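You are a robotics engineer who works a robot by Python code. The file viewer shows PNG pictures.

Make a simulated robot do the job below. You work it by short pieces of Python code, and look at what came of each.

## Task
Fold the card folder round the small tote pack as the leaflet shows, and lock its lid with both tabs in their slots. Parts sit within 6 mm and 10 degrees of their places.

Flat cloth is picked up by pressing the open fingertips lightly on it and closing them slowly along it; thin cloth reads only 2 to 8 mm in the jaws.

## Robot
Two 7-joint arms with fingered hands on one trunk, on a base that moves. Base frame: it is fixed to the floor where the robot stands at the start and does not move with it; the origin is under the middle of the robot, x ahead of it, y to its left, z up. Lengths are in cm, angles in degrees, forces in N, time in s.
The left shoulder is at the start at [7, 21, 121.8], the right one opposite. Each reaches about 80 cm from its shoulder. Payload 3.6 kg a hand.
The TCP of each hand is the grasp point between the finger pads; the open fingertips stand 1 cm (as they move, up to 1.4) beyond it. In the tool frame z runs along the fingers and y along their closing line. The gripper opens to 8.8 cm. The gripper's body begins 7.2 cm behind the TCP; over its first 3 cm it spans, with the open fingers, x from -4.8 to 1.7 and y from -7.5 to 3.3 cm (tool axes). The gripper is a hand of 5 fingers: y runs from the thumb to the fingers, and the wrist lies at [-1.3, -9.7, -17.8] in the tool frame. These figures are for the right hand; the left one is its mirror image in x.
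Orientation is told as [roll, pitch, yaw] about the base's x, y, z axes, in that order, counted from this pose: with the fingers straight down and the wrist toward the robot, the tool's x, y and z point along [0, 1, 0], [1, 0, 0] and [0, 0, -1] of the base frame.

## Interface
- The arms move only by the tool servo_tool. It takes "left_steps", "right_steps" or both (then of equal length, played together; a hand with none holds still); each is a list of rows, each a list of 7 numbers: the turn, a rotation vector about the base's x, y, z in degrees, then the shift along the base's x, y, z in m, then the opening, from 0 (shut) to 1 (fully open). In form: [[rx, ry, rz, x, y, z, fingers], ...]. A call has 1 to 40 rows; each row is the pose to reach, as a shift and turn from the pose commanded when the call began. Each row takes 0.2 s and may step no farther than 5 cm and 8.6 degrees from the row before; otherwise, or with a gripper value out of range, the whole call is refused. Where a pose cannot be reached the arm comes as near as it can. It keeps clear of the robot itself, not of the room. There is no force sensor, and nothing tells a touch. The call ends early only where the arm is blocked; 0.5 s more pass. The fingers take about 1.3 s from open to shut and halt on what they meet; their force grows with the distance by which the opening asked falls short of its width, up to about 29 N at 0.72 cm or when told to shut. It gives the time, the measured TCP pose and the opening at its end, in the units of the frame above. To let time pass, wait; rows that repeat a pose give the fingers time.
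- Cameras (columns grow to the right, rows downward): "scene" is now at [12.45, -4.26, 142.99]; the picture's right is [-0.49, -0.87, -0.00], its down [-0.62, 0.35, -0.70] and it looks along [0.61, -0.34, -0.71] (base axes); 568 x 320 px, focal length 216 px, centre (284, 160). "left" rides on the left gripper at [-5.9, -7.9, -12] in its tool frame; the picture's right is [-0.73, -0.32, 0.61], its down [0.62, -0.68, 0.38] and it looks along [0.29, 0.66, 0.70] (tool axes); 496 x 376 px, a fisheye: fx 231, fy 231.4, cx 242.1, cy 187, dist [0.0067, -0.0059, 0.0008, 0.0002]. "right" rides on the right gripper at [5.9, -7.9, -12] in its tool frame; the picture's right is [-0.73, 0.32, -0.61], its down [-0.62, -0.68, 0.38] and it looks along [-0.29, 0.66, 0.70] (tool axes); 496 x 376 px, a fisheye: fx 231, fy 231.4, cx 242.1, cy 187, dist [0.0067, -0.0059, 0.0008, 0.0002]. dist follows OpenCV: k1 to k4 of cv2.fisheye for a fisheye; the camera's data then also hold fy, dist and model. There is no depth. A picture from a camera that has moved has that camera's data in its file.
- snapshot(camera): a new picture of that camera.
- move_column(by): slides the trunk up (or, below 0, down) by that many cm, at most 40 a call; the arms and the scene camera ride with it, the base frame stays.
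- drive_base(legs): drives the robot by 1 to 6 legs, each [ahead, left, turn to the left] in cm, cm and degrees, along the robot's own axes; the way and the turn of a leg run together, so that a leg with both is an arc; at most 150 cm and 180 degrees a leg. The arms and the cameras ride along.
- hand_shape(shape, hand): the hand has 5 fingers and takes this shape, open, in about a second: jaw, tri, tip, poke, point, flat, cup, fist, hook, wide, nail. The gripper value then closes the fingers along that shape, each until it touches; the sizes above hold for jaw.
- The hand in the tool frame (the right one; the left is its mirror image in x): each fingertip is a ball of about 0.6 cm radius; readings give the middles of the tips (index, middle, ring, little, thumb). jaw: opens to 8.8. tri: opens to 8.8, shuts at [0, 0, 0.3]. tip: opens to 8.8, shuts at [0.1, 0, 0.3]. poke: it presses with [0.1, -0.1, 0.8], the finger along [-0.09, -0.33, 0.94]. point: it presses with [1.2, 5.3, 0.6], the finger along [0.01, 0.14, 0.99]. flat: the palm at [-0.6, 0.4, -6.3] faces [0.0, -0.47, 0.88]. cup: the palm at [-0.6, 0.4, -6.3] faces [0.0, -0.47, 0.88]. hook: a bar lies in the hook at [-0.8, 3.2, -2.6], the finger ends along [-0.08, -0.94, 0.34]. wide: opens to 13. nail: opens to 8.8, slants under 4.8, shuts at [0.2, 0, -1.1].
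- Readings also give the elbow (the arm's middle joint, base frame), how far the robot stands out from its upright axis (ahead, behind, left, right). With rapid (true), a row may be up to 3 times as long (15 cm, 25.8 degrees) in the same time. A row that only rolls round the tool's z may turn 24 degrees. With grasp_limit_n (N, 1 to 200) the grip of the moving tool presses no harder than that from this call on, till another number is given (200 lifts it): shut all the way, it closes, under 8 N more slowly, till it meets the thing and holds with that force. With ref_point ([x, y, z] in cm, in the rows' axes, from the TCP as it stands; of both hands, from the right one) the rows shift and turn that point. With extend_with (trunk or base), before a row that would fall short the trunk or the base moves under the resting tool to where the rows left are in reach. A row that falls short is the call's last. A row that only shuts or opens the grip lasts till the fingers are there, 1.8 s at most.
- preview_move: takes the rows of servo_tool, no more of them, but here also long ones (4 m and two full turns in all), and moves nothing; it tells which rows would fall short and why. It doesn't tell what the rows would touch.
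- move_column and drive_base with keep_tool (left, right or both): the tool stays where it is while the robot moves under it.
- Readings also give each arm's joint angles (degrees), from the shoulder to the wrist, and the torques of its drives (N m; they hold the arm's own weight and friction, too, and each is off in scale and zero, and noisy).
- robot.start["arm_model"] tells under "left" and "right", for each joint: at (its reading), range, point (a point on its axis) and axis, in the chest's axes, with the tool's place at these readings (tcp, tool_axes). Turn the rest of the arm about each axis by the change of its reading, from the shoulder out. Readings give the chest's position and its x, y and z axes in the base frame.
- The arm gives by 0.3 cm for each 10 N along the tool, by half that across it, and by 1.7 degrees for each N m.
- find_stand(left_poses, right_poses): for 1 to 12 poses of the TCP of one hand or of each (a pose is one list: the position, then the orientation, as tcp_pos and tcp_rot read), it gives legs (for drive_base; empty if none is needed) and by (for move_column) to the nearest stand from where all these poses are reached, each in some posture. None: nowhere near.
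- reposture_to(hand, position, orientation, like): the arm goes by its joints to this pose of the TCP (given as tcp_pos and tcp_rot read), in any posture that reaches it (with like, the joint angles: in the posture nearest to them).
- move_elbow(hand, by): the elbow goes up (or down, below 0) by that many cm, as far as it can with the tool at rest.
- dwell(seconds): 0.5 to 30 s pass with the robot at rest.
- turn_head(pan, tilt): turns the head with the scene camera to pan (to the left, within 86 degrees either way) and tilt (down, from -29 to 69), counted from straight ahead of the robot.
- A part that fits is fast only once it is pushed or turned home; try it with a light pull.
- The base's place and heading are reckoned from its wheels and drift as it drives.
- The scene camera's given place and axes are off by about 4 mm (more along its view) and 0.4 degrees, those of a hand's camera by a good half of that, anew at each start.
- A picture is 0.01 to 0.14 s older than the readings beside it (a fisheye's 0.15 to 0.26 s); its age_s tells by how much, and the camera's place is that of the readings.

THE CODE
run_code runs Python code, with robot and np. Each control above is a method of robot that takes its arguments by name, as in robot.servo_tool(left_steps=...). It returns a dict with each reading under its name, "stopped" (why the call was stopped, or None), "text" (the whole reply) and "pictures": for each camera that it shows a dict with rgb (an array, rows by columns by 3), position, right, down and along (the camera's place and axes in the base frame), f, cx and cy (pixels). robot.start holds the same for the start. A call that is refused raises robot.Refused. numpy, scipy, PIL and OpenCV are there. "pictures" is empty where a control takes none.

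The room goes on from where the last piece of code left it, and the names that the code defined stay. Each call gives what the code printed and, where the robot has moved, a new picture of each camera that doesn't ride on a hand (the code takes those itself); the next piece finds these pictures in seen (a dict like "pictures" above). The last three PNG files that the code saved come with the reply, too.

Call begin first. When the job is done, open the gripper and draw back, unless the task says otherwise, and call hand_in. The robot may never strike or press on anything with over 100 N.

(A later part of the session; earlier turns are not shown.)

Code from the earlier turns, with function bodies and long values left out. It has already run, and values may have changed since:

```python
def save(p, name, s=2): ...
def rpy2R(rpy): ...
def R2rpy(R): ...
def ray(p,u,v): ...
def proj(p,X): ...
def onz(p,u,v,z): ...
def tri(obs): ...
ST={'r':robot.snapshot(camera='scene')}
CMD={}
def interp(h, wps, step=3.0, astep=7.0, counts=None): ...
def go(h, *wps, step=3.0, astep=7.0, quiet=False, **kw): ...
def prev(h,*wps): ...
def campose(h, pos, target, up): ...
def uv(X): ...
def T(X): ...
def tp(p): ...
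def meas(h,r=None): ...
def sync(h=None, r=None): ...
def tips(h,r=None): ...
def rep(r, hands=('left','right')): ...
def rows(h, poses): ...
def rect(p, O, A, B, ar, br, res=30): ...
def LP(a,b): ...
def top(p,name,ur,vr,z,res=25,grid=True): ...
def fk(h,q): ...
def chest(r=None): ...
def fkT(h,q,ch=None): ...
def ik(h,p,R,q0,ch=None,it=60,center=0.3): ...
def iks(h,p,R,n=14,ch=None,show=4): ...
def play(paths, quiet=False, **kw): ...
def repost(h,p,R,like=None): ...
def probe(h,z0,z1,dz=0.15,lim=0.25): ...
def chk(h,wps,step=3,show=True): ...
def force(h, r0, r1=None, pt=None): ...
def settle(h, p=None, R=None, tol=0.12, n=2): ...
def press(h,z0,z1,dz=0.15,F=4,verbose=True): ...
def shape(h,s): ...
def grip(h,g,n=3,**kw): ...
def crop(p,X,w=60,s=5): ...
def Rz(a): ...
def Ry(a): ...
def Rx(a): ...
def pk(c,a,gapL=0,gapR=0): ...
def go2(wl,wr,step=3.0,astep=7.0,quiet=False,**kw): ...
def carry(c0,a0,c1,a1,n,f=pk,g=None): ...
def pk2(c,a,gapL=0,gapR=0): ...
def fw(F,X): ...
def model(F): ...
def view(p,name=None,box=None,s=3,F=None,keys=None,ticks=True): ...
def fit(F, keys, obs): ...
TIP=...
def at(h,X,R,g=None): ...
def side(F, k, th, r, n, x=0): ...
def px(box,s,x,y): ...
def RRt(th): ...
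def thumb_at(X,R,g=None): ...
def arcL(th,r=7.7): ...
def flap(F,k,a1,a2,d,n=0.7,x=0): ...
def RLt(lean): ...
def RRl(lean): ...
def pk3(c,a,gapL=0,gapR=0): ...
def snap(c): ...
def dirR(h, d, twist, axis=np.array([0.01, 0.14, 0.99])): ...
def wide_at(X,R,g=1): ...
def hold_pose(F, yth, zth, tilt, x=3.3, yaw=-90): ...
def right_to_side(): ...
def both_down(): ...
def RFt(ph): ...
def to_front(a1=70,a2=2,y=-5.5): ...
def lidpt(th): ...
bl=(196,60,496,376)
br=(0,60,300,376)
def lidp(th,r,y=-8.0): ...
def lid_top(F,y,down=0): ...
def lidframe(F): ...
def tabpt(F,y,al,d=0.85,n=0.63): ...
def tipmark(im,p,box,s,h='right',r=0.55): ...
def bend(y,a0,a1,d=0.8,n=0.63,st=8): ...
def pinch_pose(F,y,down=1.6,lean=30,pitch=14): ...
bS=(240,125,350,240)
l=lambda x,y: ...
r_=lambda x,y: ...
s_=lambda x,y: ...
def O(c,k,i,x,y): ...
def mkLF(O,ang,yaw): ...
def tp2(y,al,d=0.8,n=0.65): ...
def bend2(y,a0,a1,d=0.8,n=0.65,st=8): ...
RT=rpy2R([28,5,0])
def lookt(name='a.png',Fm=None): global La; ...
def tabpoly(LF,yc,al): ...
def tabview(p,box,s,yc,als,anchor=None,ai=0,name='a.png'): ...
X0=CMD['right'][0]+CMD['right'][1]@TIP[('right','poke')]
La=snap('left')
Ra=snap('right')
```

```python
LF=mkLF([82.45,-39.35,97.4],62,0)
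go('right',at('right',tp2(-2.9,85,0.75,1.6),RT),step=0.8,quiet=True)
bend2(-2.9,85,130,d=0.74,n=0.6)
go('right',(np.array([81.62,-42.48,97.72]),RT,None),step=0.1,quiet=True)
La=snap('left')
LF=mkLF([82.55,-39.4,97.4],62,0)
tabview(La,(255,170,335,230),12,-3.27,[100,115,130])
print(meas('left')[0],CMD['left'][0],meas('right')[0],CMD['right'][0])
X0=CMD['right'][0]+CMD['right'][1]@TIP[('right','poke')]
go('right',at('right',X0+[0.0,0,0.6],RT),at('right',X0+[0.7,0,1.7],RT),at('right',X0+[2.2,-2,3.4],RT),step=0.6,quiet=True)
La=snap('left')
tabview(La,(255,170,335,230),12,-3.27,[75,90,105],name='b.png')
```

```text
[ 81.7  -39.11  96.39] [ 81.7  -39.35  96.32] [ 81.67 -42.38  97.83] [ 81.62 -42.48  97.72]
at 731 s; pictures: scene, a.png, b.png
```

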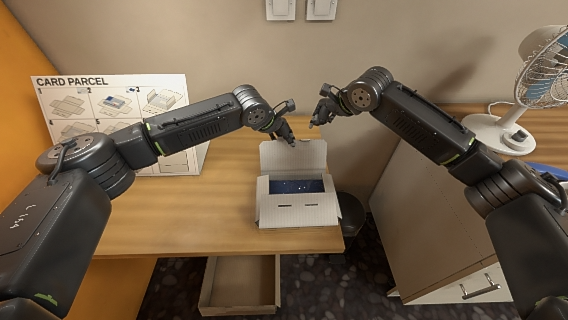

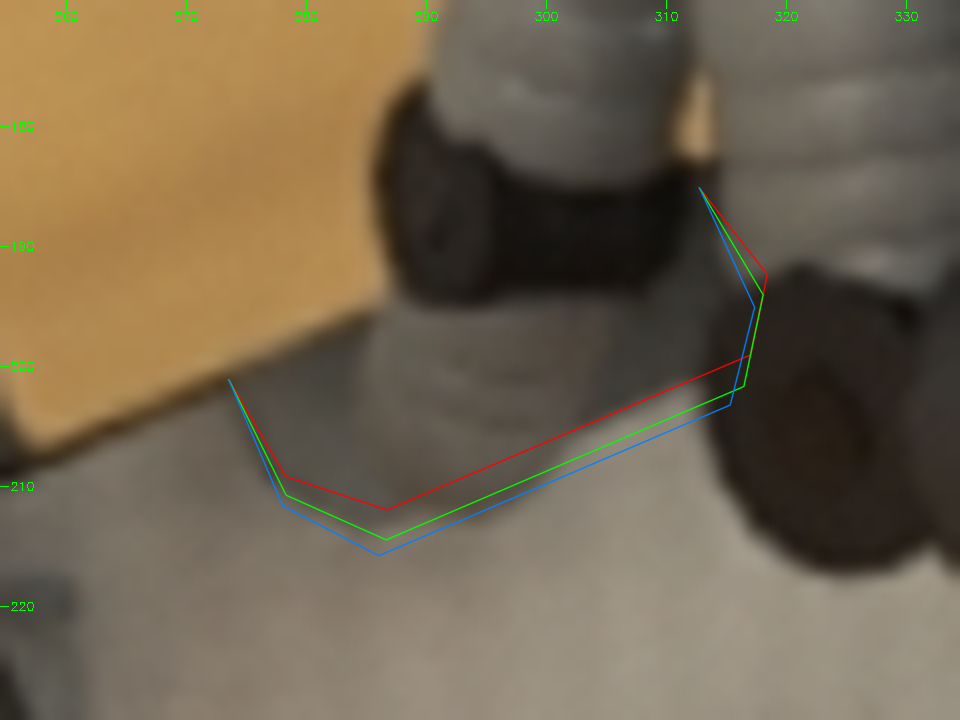

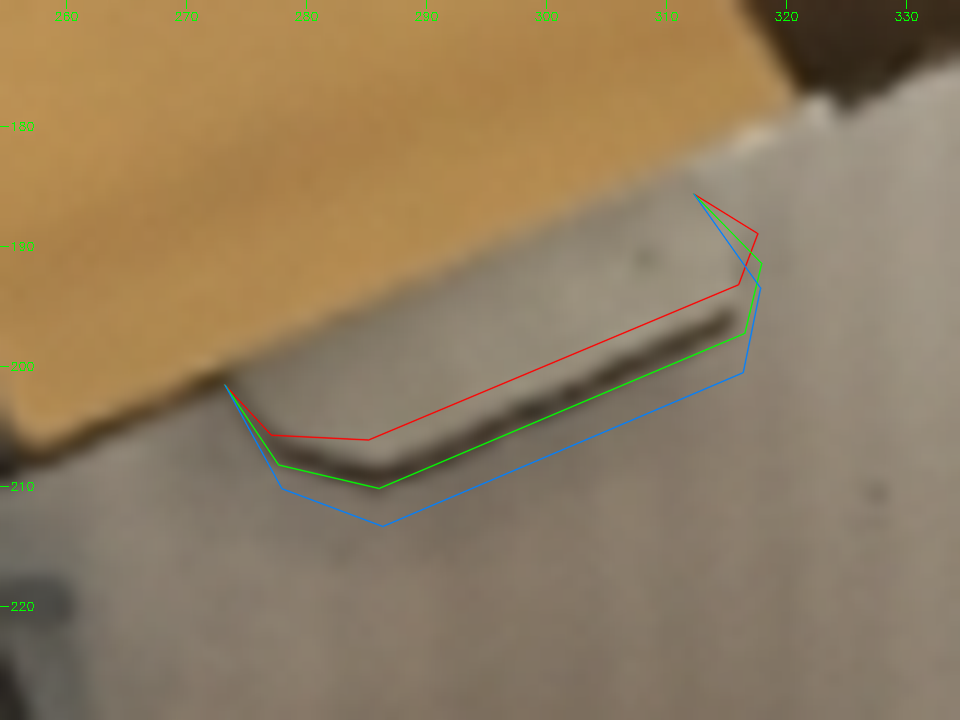

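```python
go('right',(np.array([80,-52,104.]),RT,None),quiet=True)
grip('left',0.5,4)
pL,RL_=CMD['left'][0].copy(),CMD['left'][1].copy()
go('left',(pL+[0,6.6,0.0],RL_,0.5),step=1.0)
La=snap('left'); Ra=snap('right')
bl3=(220,120,440,320)
view(La,'a.png',bl3,5); bR2=(30,120,250,340); view(Ra,'b.png',bR2,5)
```

```text
t=737.2 stopped=None chestz=118.5
  left pos [ 81.79 -32.48  96.29] rpy [-29.9  13.9  -0.2] gap 4.3 | err [ 0.1   0.27 -0.03] 0.3deg | q [78.0, 34.1, -82.1, 88.8, 72.8, -56.1, 69.6] elbow [ 56.  -1. 113.]
at 737 s; pictures: scene, a.png, b.png
```

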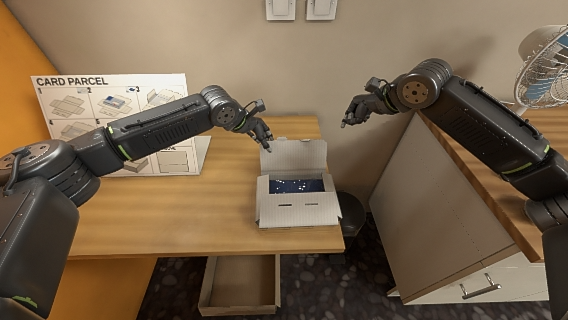

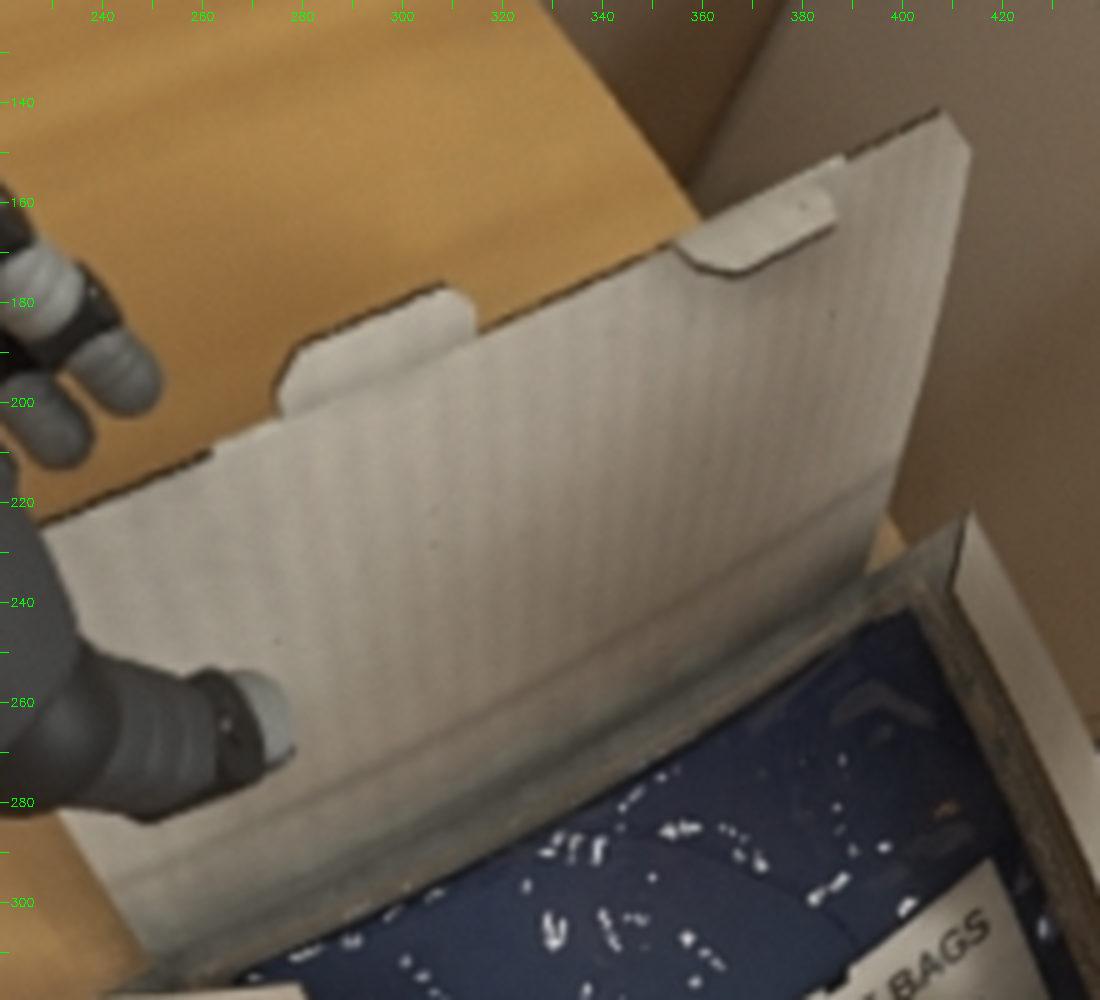

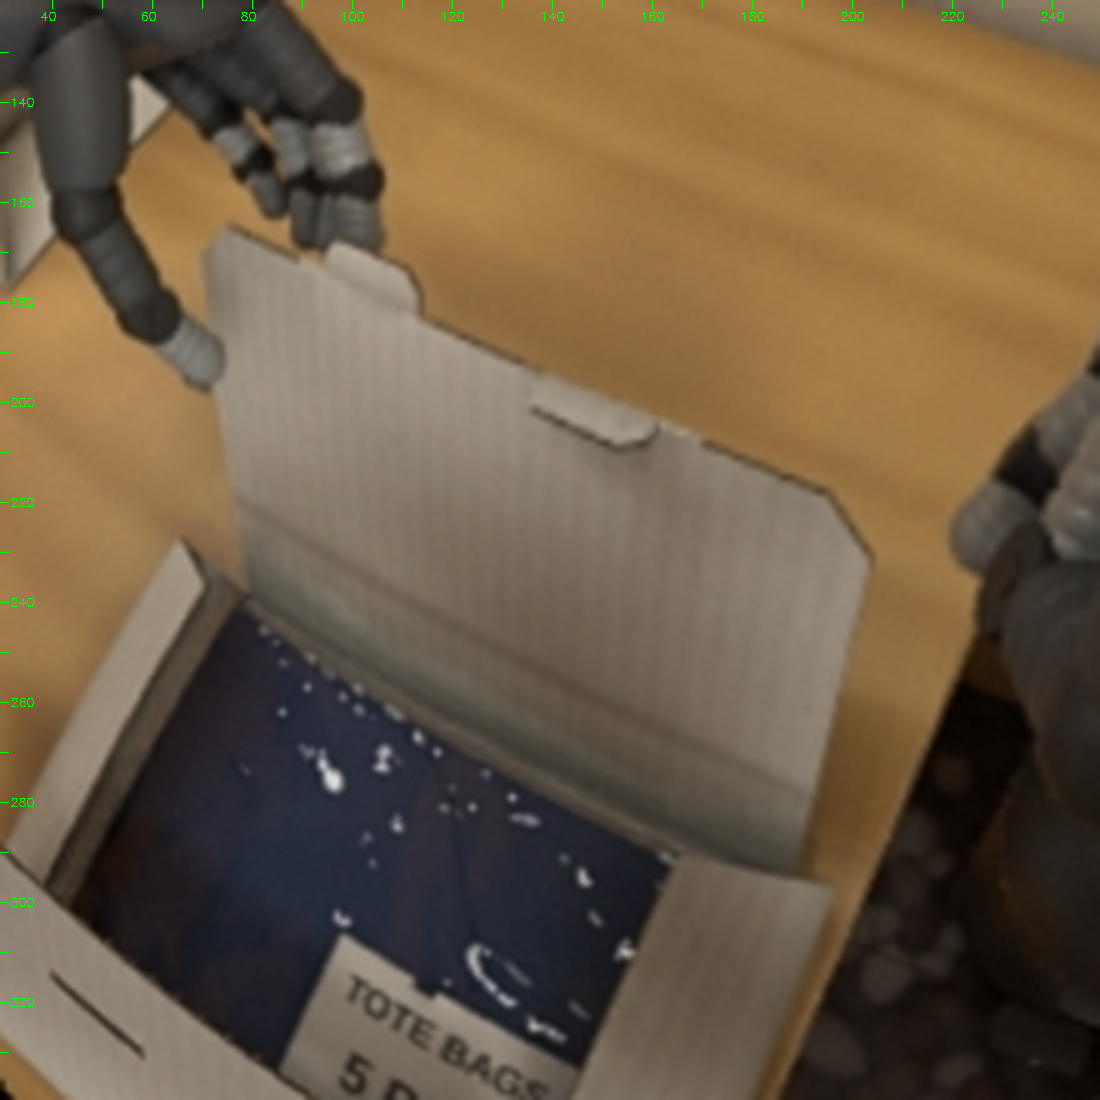

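```python
l=lambda x,y:(La,)+px(bl3,5,x,y); r_=lambda x,y:(Ra,)+px(bR2,5,x,y)
for n,o in {'TL base out':[l(283,420),r_(325,270)],'TL base in':[l(478,333),r_(420,315)],'topR':[l(941,110),r_(828,493)],'chamR':[l(971,153),r_(874,560)],'TR base in':[l(672,242),r_(545,372)],'TR tip in':[l(738,277),r_(533,409)],'TR tip out':[l(833,226),r_(620,447)],'TL tip out':[l(300,343),r_(338,241)],'TL tip in':[l(442,283),r_(408,265)],'crease R':[l(895,462),r_(812,795)],'crease L':[l(105,890),r_(240,497)]}.items():
    X,e=tri(o); print(n,np.round(X,2),e)
```

```text
TL base out [ 82.23 -34.69  97.79] [array([0.7, 2.2]), array([ 0.6, -1.1])]
TL base in [ 82.37 -37.65  97.65] [array([0.6, 1.9]), array([ 0.6, -1.1])]
topR [ 82.74 -47.85  97.48] [array([0.5, 1.4]), array([ 0.6, -1.2])]
chamR [ 82.21 -49.11  96.37] [array([0.3, 0.8]), array([ 0.4, -0.7])]
TR base in [ 82.51 -41.13  97.57] [array([0.6, 1.8]), array([ 0.6, -1.1])]
TR tip in [ 81.52 -41.57  97.86] [array([0.6, 1.8]), array([ 0.6, -1.1])]
TR tip out [ 81.61 -43.69  97.83] [array([0.5, 1.6]), array([ 0.6, -1.1])]
TL tip out [ 82.71 -35.12  98.62] [array([1. , 3.1]), array([ 0.8, -1.5])]
TL tip in [ 82.88 -37.18  98.56] [array([0.5, 1.6]), array([ 0.4, -0.8])]
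crease R [ 78.62 -49.17  89.03] [array([0.4, 1.2]), array([ 0.6, -0.9])]
crease L [ 78.04 -29.78  88.76] [array([-0. ,  0.5]), array([ 0.2, -0.2])]
at 737 s; pictures: none, as the robot has not moved
```

```python
RP3=Rz(2.2)@RL_
go('left',(np.array([81.45,-32.8,96.5]),RP3,0.5),step=0.5)
grip('left',0.0,22)
La=snap('left'); Ra=snap('right')
view(La,'a.png',bl3,5); view(Ra,'b.png',bR2,5)
rep(ST['r'],['left'])
```

```text
t=737.9 stopped=None chestz=118.5
  left pos [ 81.47 -32.81  96.46] rpy [-29.9  14.1   2.2] gap 4.3 | err [ 0.02 -0.01 -0.04] 0.1deg | q [78.1, 34.4, -82.3, 90.8, 70.2, -57.0, 74.5] elbow [ 56.  -0. 113.]
t=743.9 stopped=None chestz=118.5
  left pos [ 81.46 -32.81  96.46] rpy [-30.  14.   2.] gap 0.0 | err [ 0.01 -0.01 -0.04] 0.2deg | q [78.1, 34.4, -82.3, 90.8, 70.3, -56.9, 74.3] elbow [ 56.  -0. 113.]
at 744 s; pictures: scene, a.png, b.png
```

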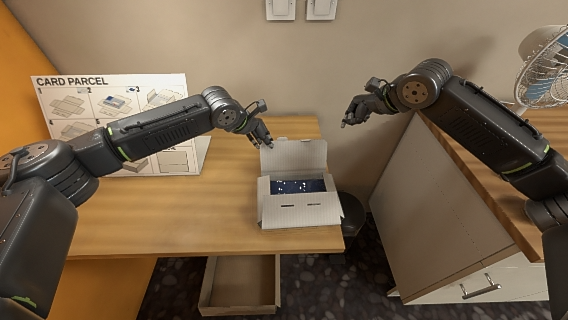

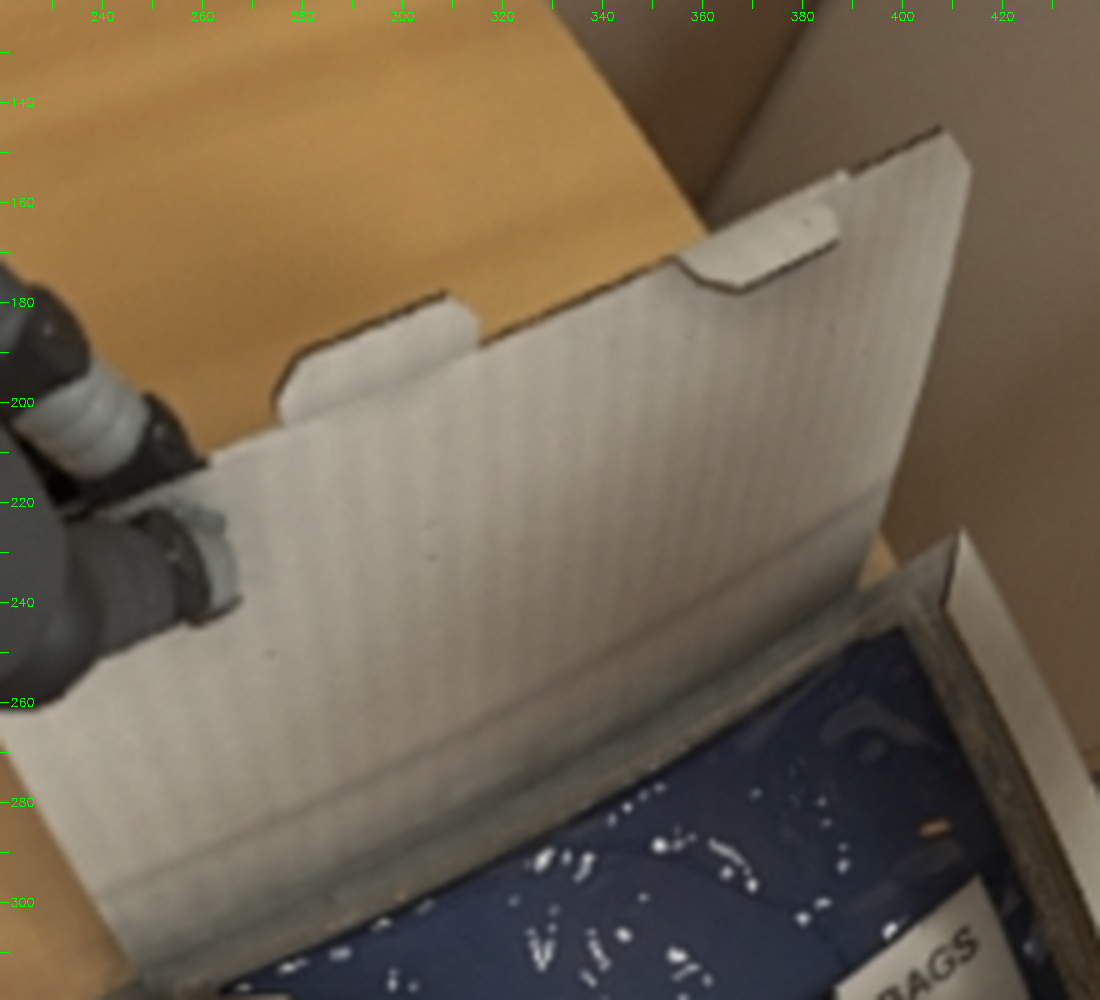

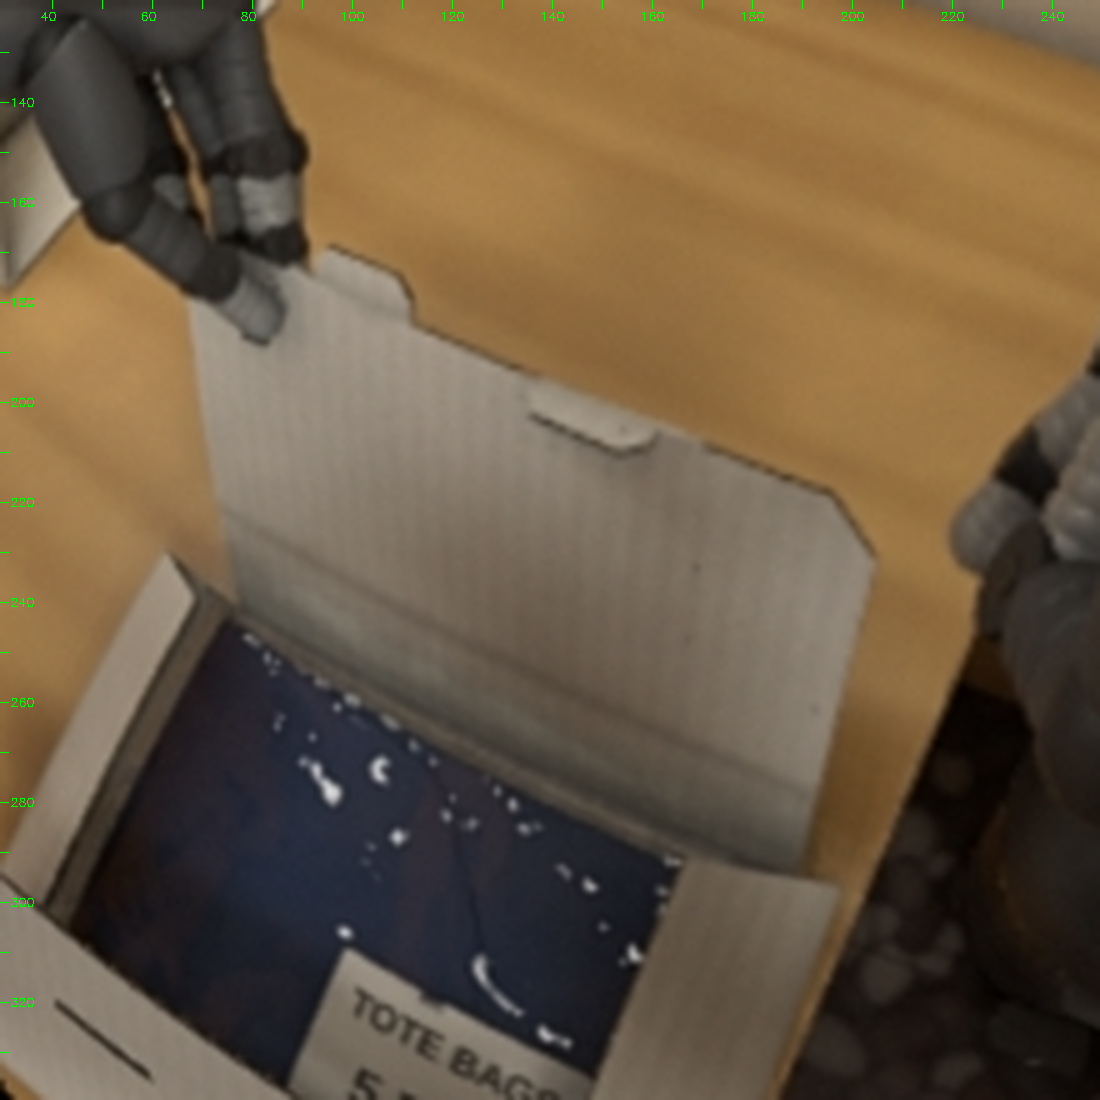

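```python
l=lambda x,y:(La,)+px(bl3,5,x,y); r_=lambda x,y:(Ra,)+px(bR2,5,x,y)
Q={}
for n,o in {'TL base out':[l(285,428),r_(316,277)],'TL base in':[l(481,347),r_(412,322)],'topR':[l(942,128),r_(832,493)],'TL tip out':[l(300,353),r_(330,247)],'TL tip in':[l(446,294),r_(399,273)],'crease R':[l(886,483),r_(812,795)],'crease L':[l(97,897),r_(226,505)]}.items():
    X,e=tri(o); Q[n]=X; print(n,np.round(X,2),e)
d_=Q['TL base out']-Q['topR']; yw=np.degrees(np.arctan2(-d_[0],d_[1])); print(yw)
c_=(Q['TL base out']+Q['TL base in'])/2; m_=(Q['crease R']+Q['crease L'])/2
O_=c_-Rz(yw)@[0,3.27,0]; print(O_, np.degrees(np.arctan2(O_[2]-m_[2],np.hypot(*(O_-m_)[:2]))))
```

```text
TL base out [ 81.84 -34.71  97.88] [array([0.2, 1.2]), array([ 0.3, -0.6])]
TL base in [ 82.01 -37.67  97.74] [array([0.2, 1. ]), array([ 0.3, -0.6])]
topR [ 82.72 -47.91  97.46] [array([0.3, 0.8]), array([ 0.3, -0.7])]
TL tip out [ 82.37 -35.1   98.65] [array([0.5, 1.9]), array([ 0.5, -1. ])]
TL tip in [ 82.52 -37.2   98.65] [array([0.3, 1.1]), array([ 0.3, -0.6])]
crease R [ 78.56 -49.13  88.88] [array([0.2, 0.6]), array([ 0.2, -0.5])]
crease L [ 77.42 -29.79  89.14] [array([-0.2, -0.5]), array([-0.2,  0.2])]
3.8063774712069085
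[ 82.14 -39.45  97.81] 64.74563433800819
at 744 s; pictures: none, as the robot has not moved
```

```python
LF0=mkLF([82.12,-39.45,97.72],64,3.8); LF=LF0
RT=Rz(3.8)@rpy2R([28,5,0]); yT=3.27+0.35
w1=at('right',tp2(-3,0,4.5,2.0),RT); w2=at('right',tp2(yT,0,3.0,1.6),RT); w3=at('right',tp2(yT,0,0.75,1.2),RT)
print(prev('right',w1,w2,w3)['text'][:60])
go('right',w1,w2,quiet=True); go('right',w3,step=0.7,quiet=True)
lookt('a.png')
go('right',at('right',tp2(yT,0,0.72,0.7),RT),step=0.3,quiet=True)
bend2(yT,0,105,d=0.72,n=0.62)
La=snap('left'); Ra=snap('right')
tabview(La,(255,170,335,230),12,3.27,[75,90,105],name='b.png')
view(La,'c.png',(160,100,460,376),3)
print(meas('left')[0],CMD['left'][0],meas('right')[0],CMD['right'][0])
```

```text
every row is in reach
right fingertips at the last pose, as now bent (base frame): [[63.6, -64.7, 97.9], [62.6, -67.3, 101.0], [61.8, -68.7, 101.2], [61.4, -69.8, 101.1], [63.1, -66.1, 101.3]]
every row is in reach
right fingertips at the last pose, as 
[ 81.34 -32.74  96.55] [ 81.45 -32.8   96.5 ] [ 81.35 -36.18  98.67] [ 81.32 -36.1   98.57]
at 752 s; pictures: scene, a.png, b.png, c.png
```

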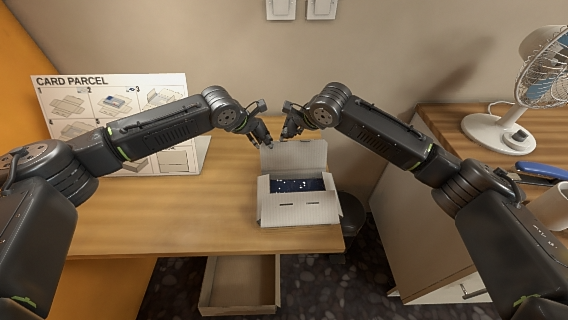

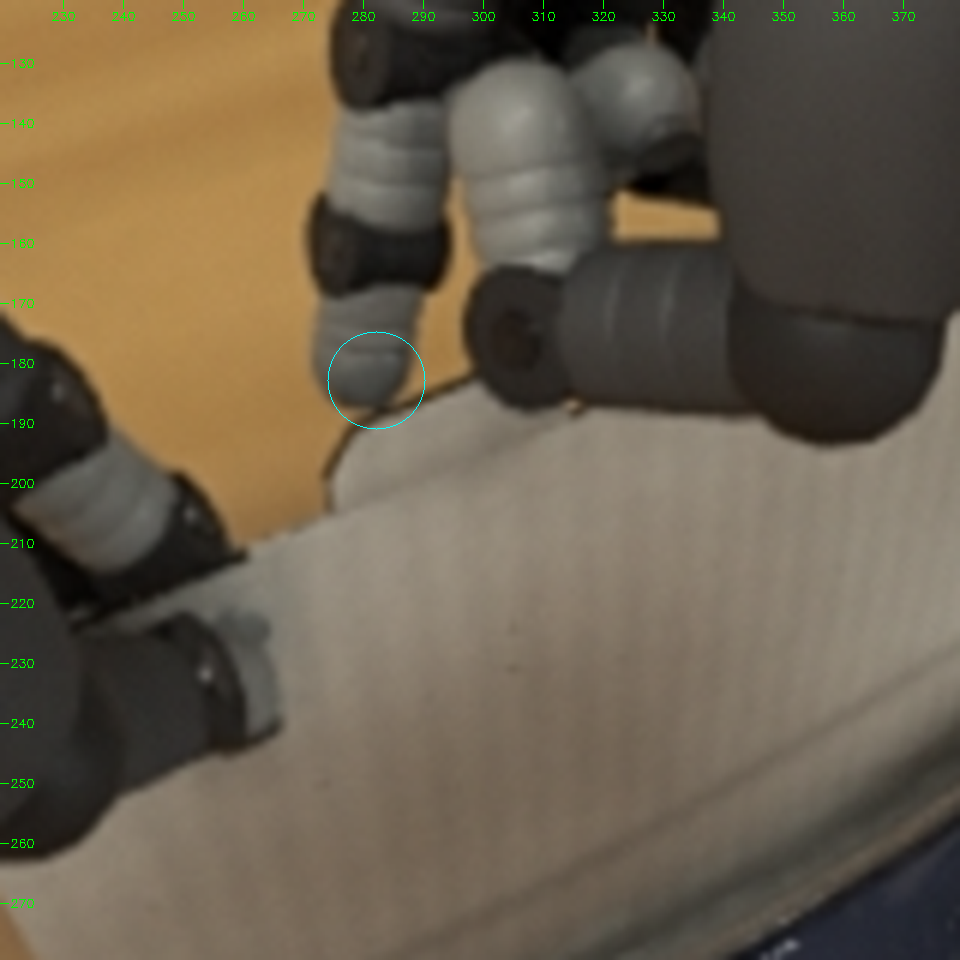

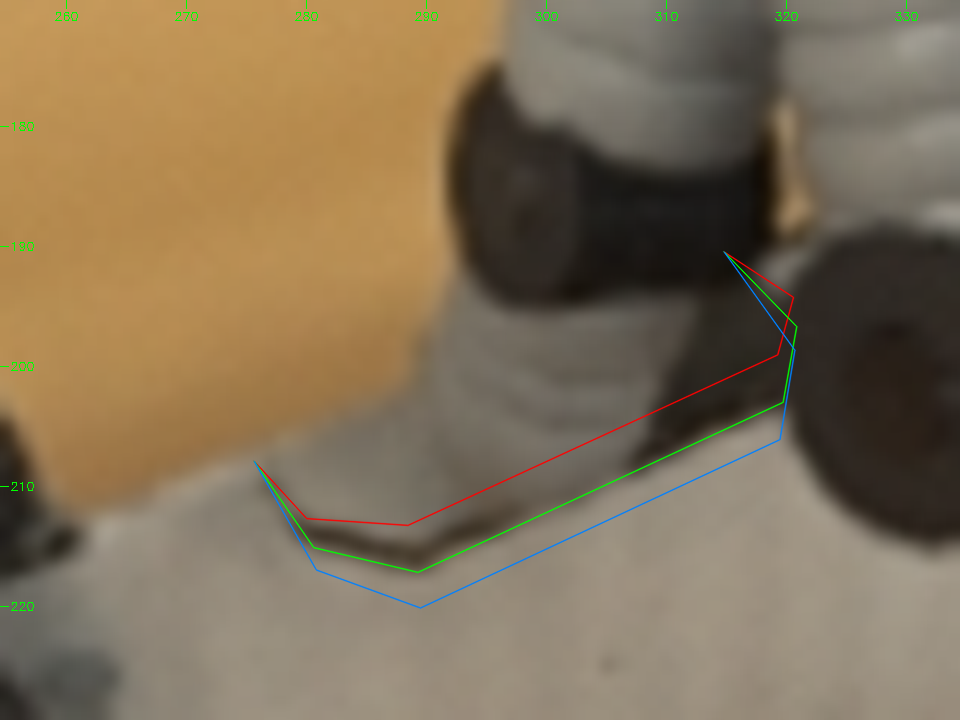

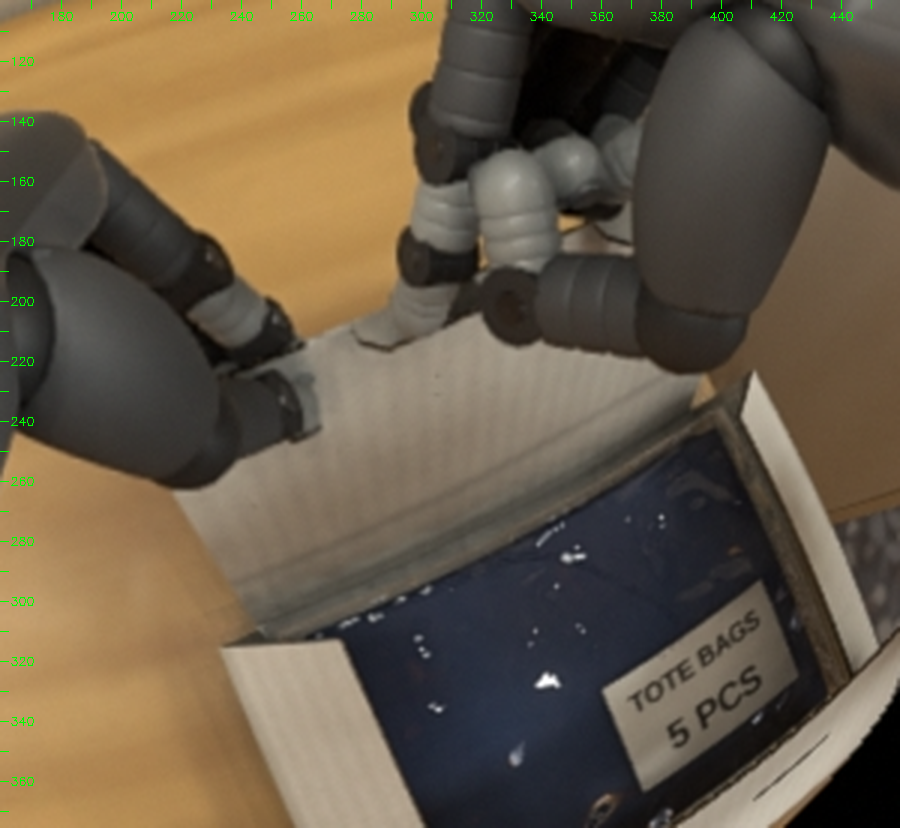

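```python
go('right',(np.array([81.1,-36.12,98.42]),RT,None),(np.array([80.98,-36.12,98.22]),RT,None),(np.array([80.97,-36.12,98.02]),RT,None),step=0.15,quiet=True)
La=snap('left')
tabview(La,(255,180,335,240),12,3.27,[100,115,130])
print(meas('left')[0],CMD['left'][0],meas('right')[0],CMD['right'][0])
X0=CMD['right'][0]+CMD['right'][1]@TIP[('right','poke')]
go('right',at('right',X0+[0.0,0,0.6],RT),at('right',X0+[0.7,0,1.7],RT),at('right',X0+[2.6,-2,4],RT),step=0.6,quiet=True)
La=snap('left'); Ra=snap('right')
tabview(La,(255,140,415,240),7,3.27,[75,90,105],name='b.png')
view(Ra,'c.png',(130,200,330,340),5)
```

```text
[ 81.46 -32.67  96.47] [ 81.45 -32.8   96.5 ] [ 81.13 -36.05  98.04] [ 80.97 -36.12  98.02]
at 756 s; pictures: scene, a.png, b.png, c.png
```

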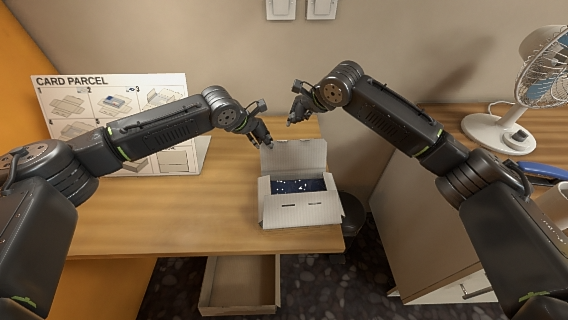

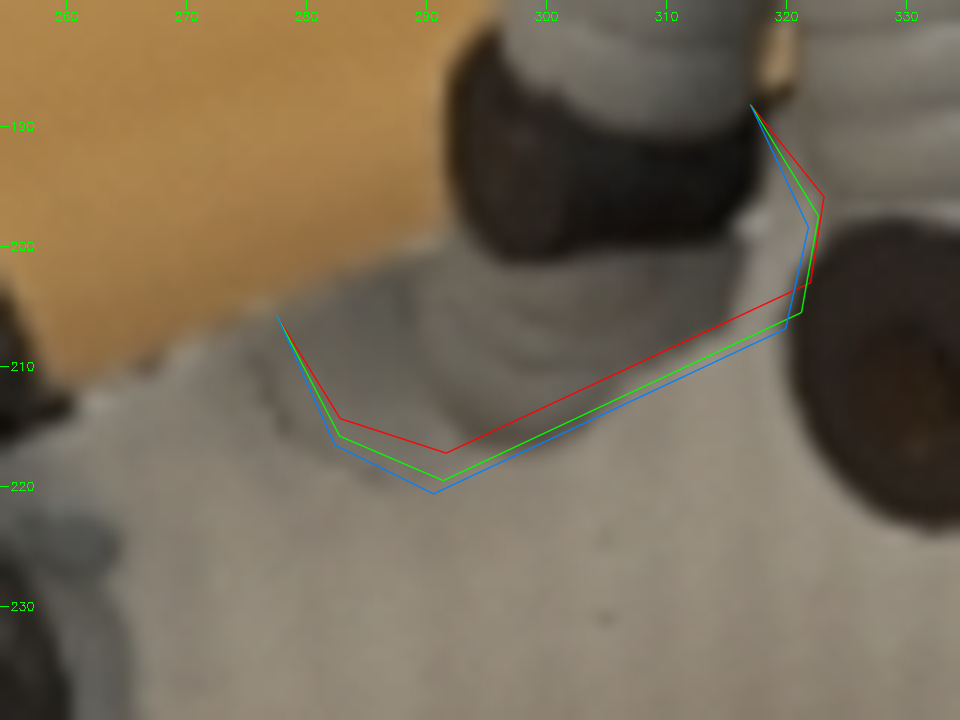

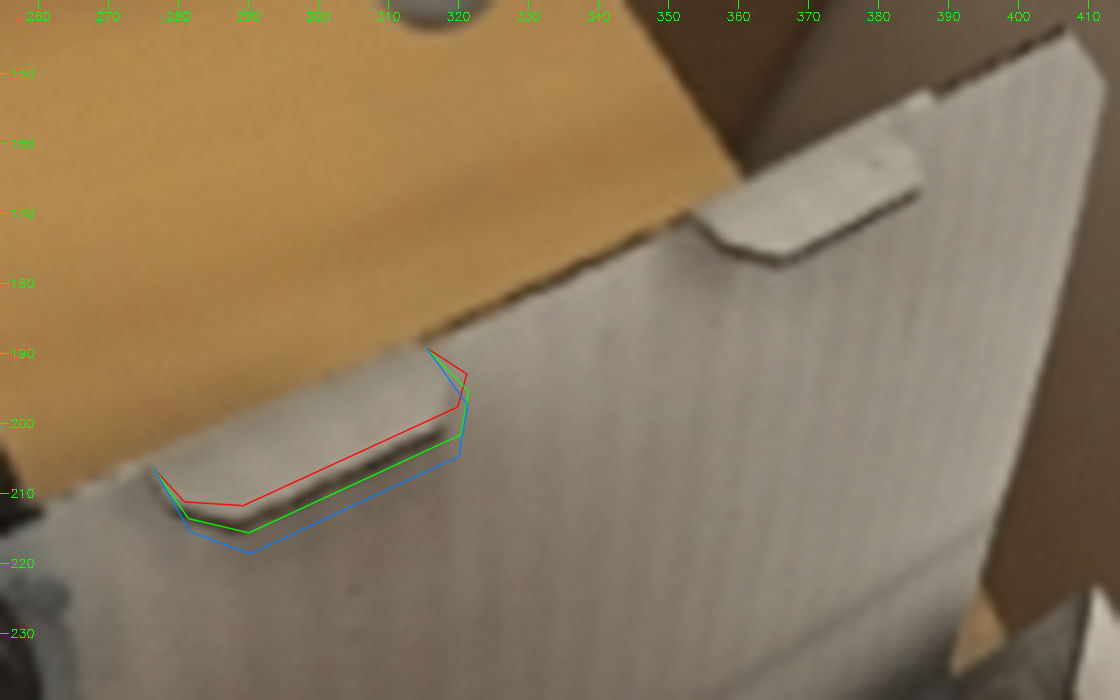

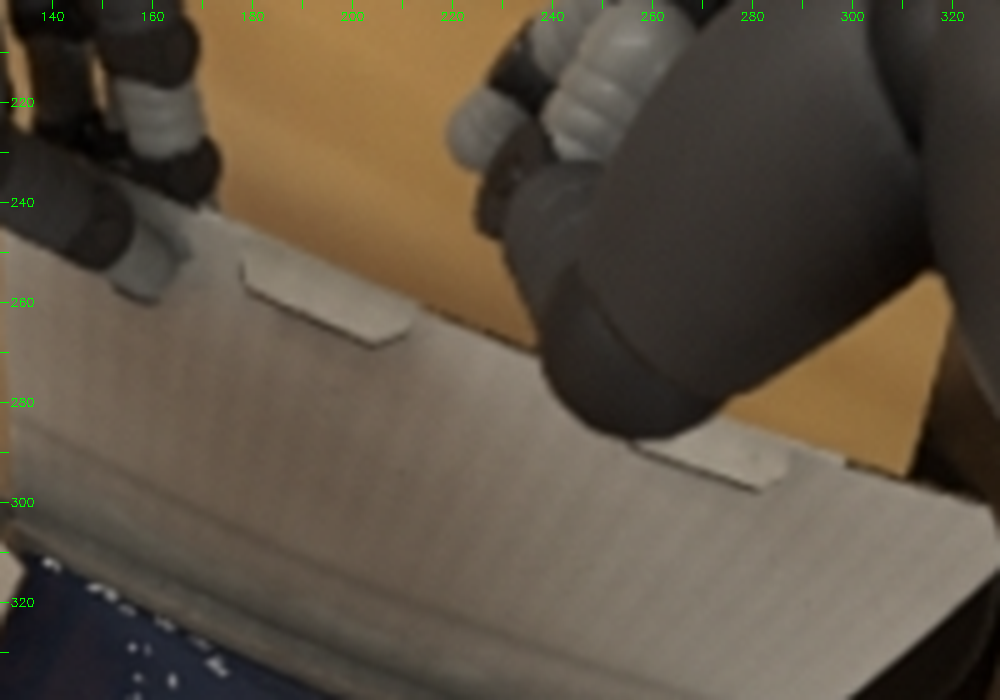

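```python
go('right',(np.array([80,-50,106.]),RT,None),quiet=True)
grip('left',0.5,4)
pL=CMD['left'][0].copy()
go('left',(pL+[0.5,3.5,2.5],RP3,0.5),(pL+[-2,7,6],RP3,0.5),step=1.0,quiet=True)
wl=(np.array([72,-26,102.]),rpy2R([-20,0,-10]),0.0); wr=(np.array([72,-58,102.]),rpy2R([25,0,10]),None)
print(prev('left',wl)['text'][:30],prev('right',wr)['text'][:30])
go('right',wr,quiet=True); go('left',wl,quiet=True,grasp_limit_n=200)
La=snap('left'); Ra=snap('right'); Sa=snap('scene')
view(La,'a.png',bl,4); view(Ra,'b.png',br,4); view(Sa,'c.png',bS,9)
```

```text
every row is in reach
left fingertips at the last pose, as now bent (base frame): [[58.8, -53.3, 101.8], [59.5, -52.2, 101.4], [60.3, -51.0, 101.2], [61.3, -49.8, 101.7], [54.3, -49.8, 101.8]]
every row is in reach
right fingertips at the last pose, as now bent (base frame): [[44.8, -80.7, 101.8], [43.8, -83.3, 105.2], [43.2, -84.7, 105.4], [42.8, -85.9, 105.3], [44.1, -82.0, 105.4]]
every row is in reach
left fin every row is in reach
right fi
at 766 s; pictures: scene, a.png, b.png, c.png
```

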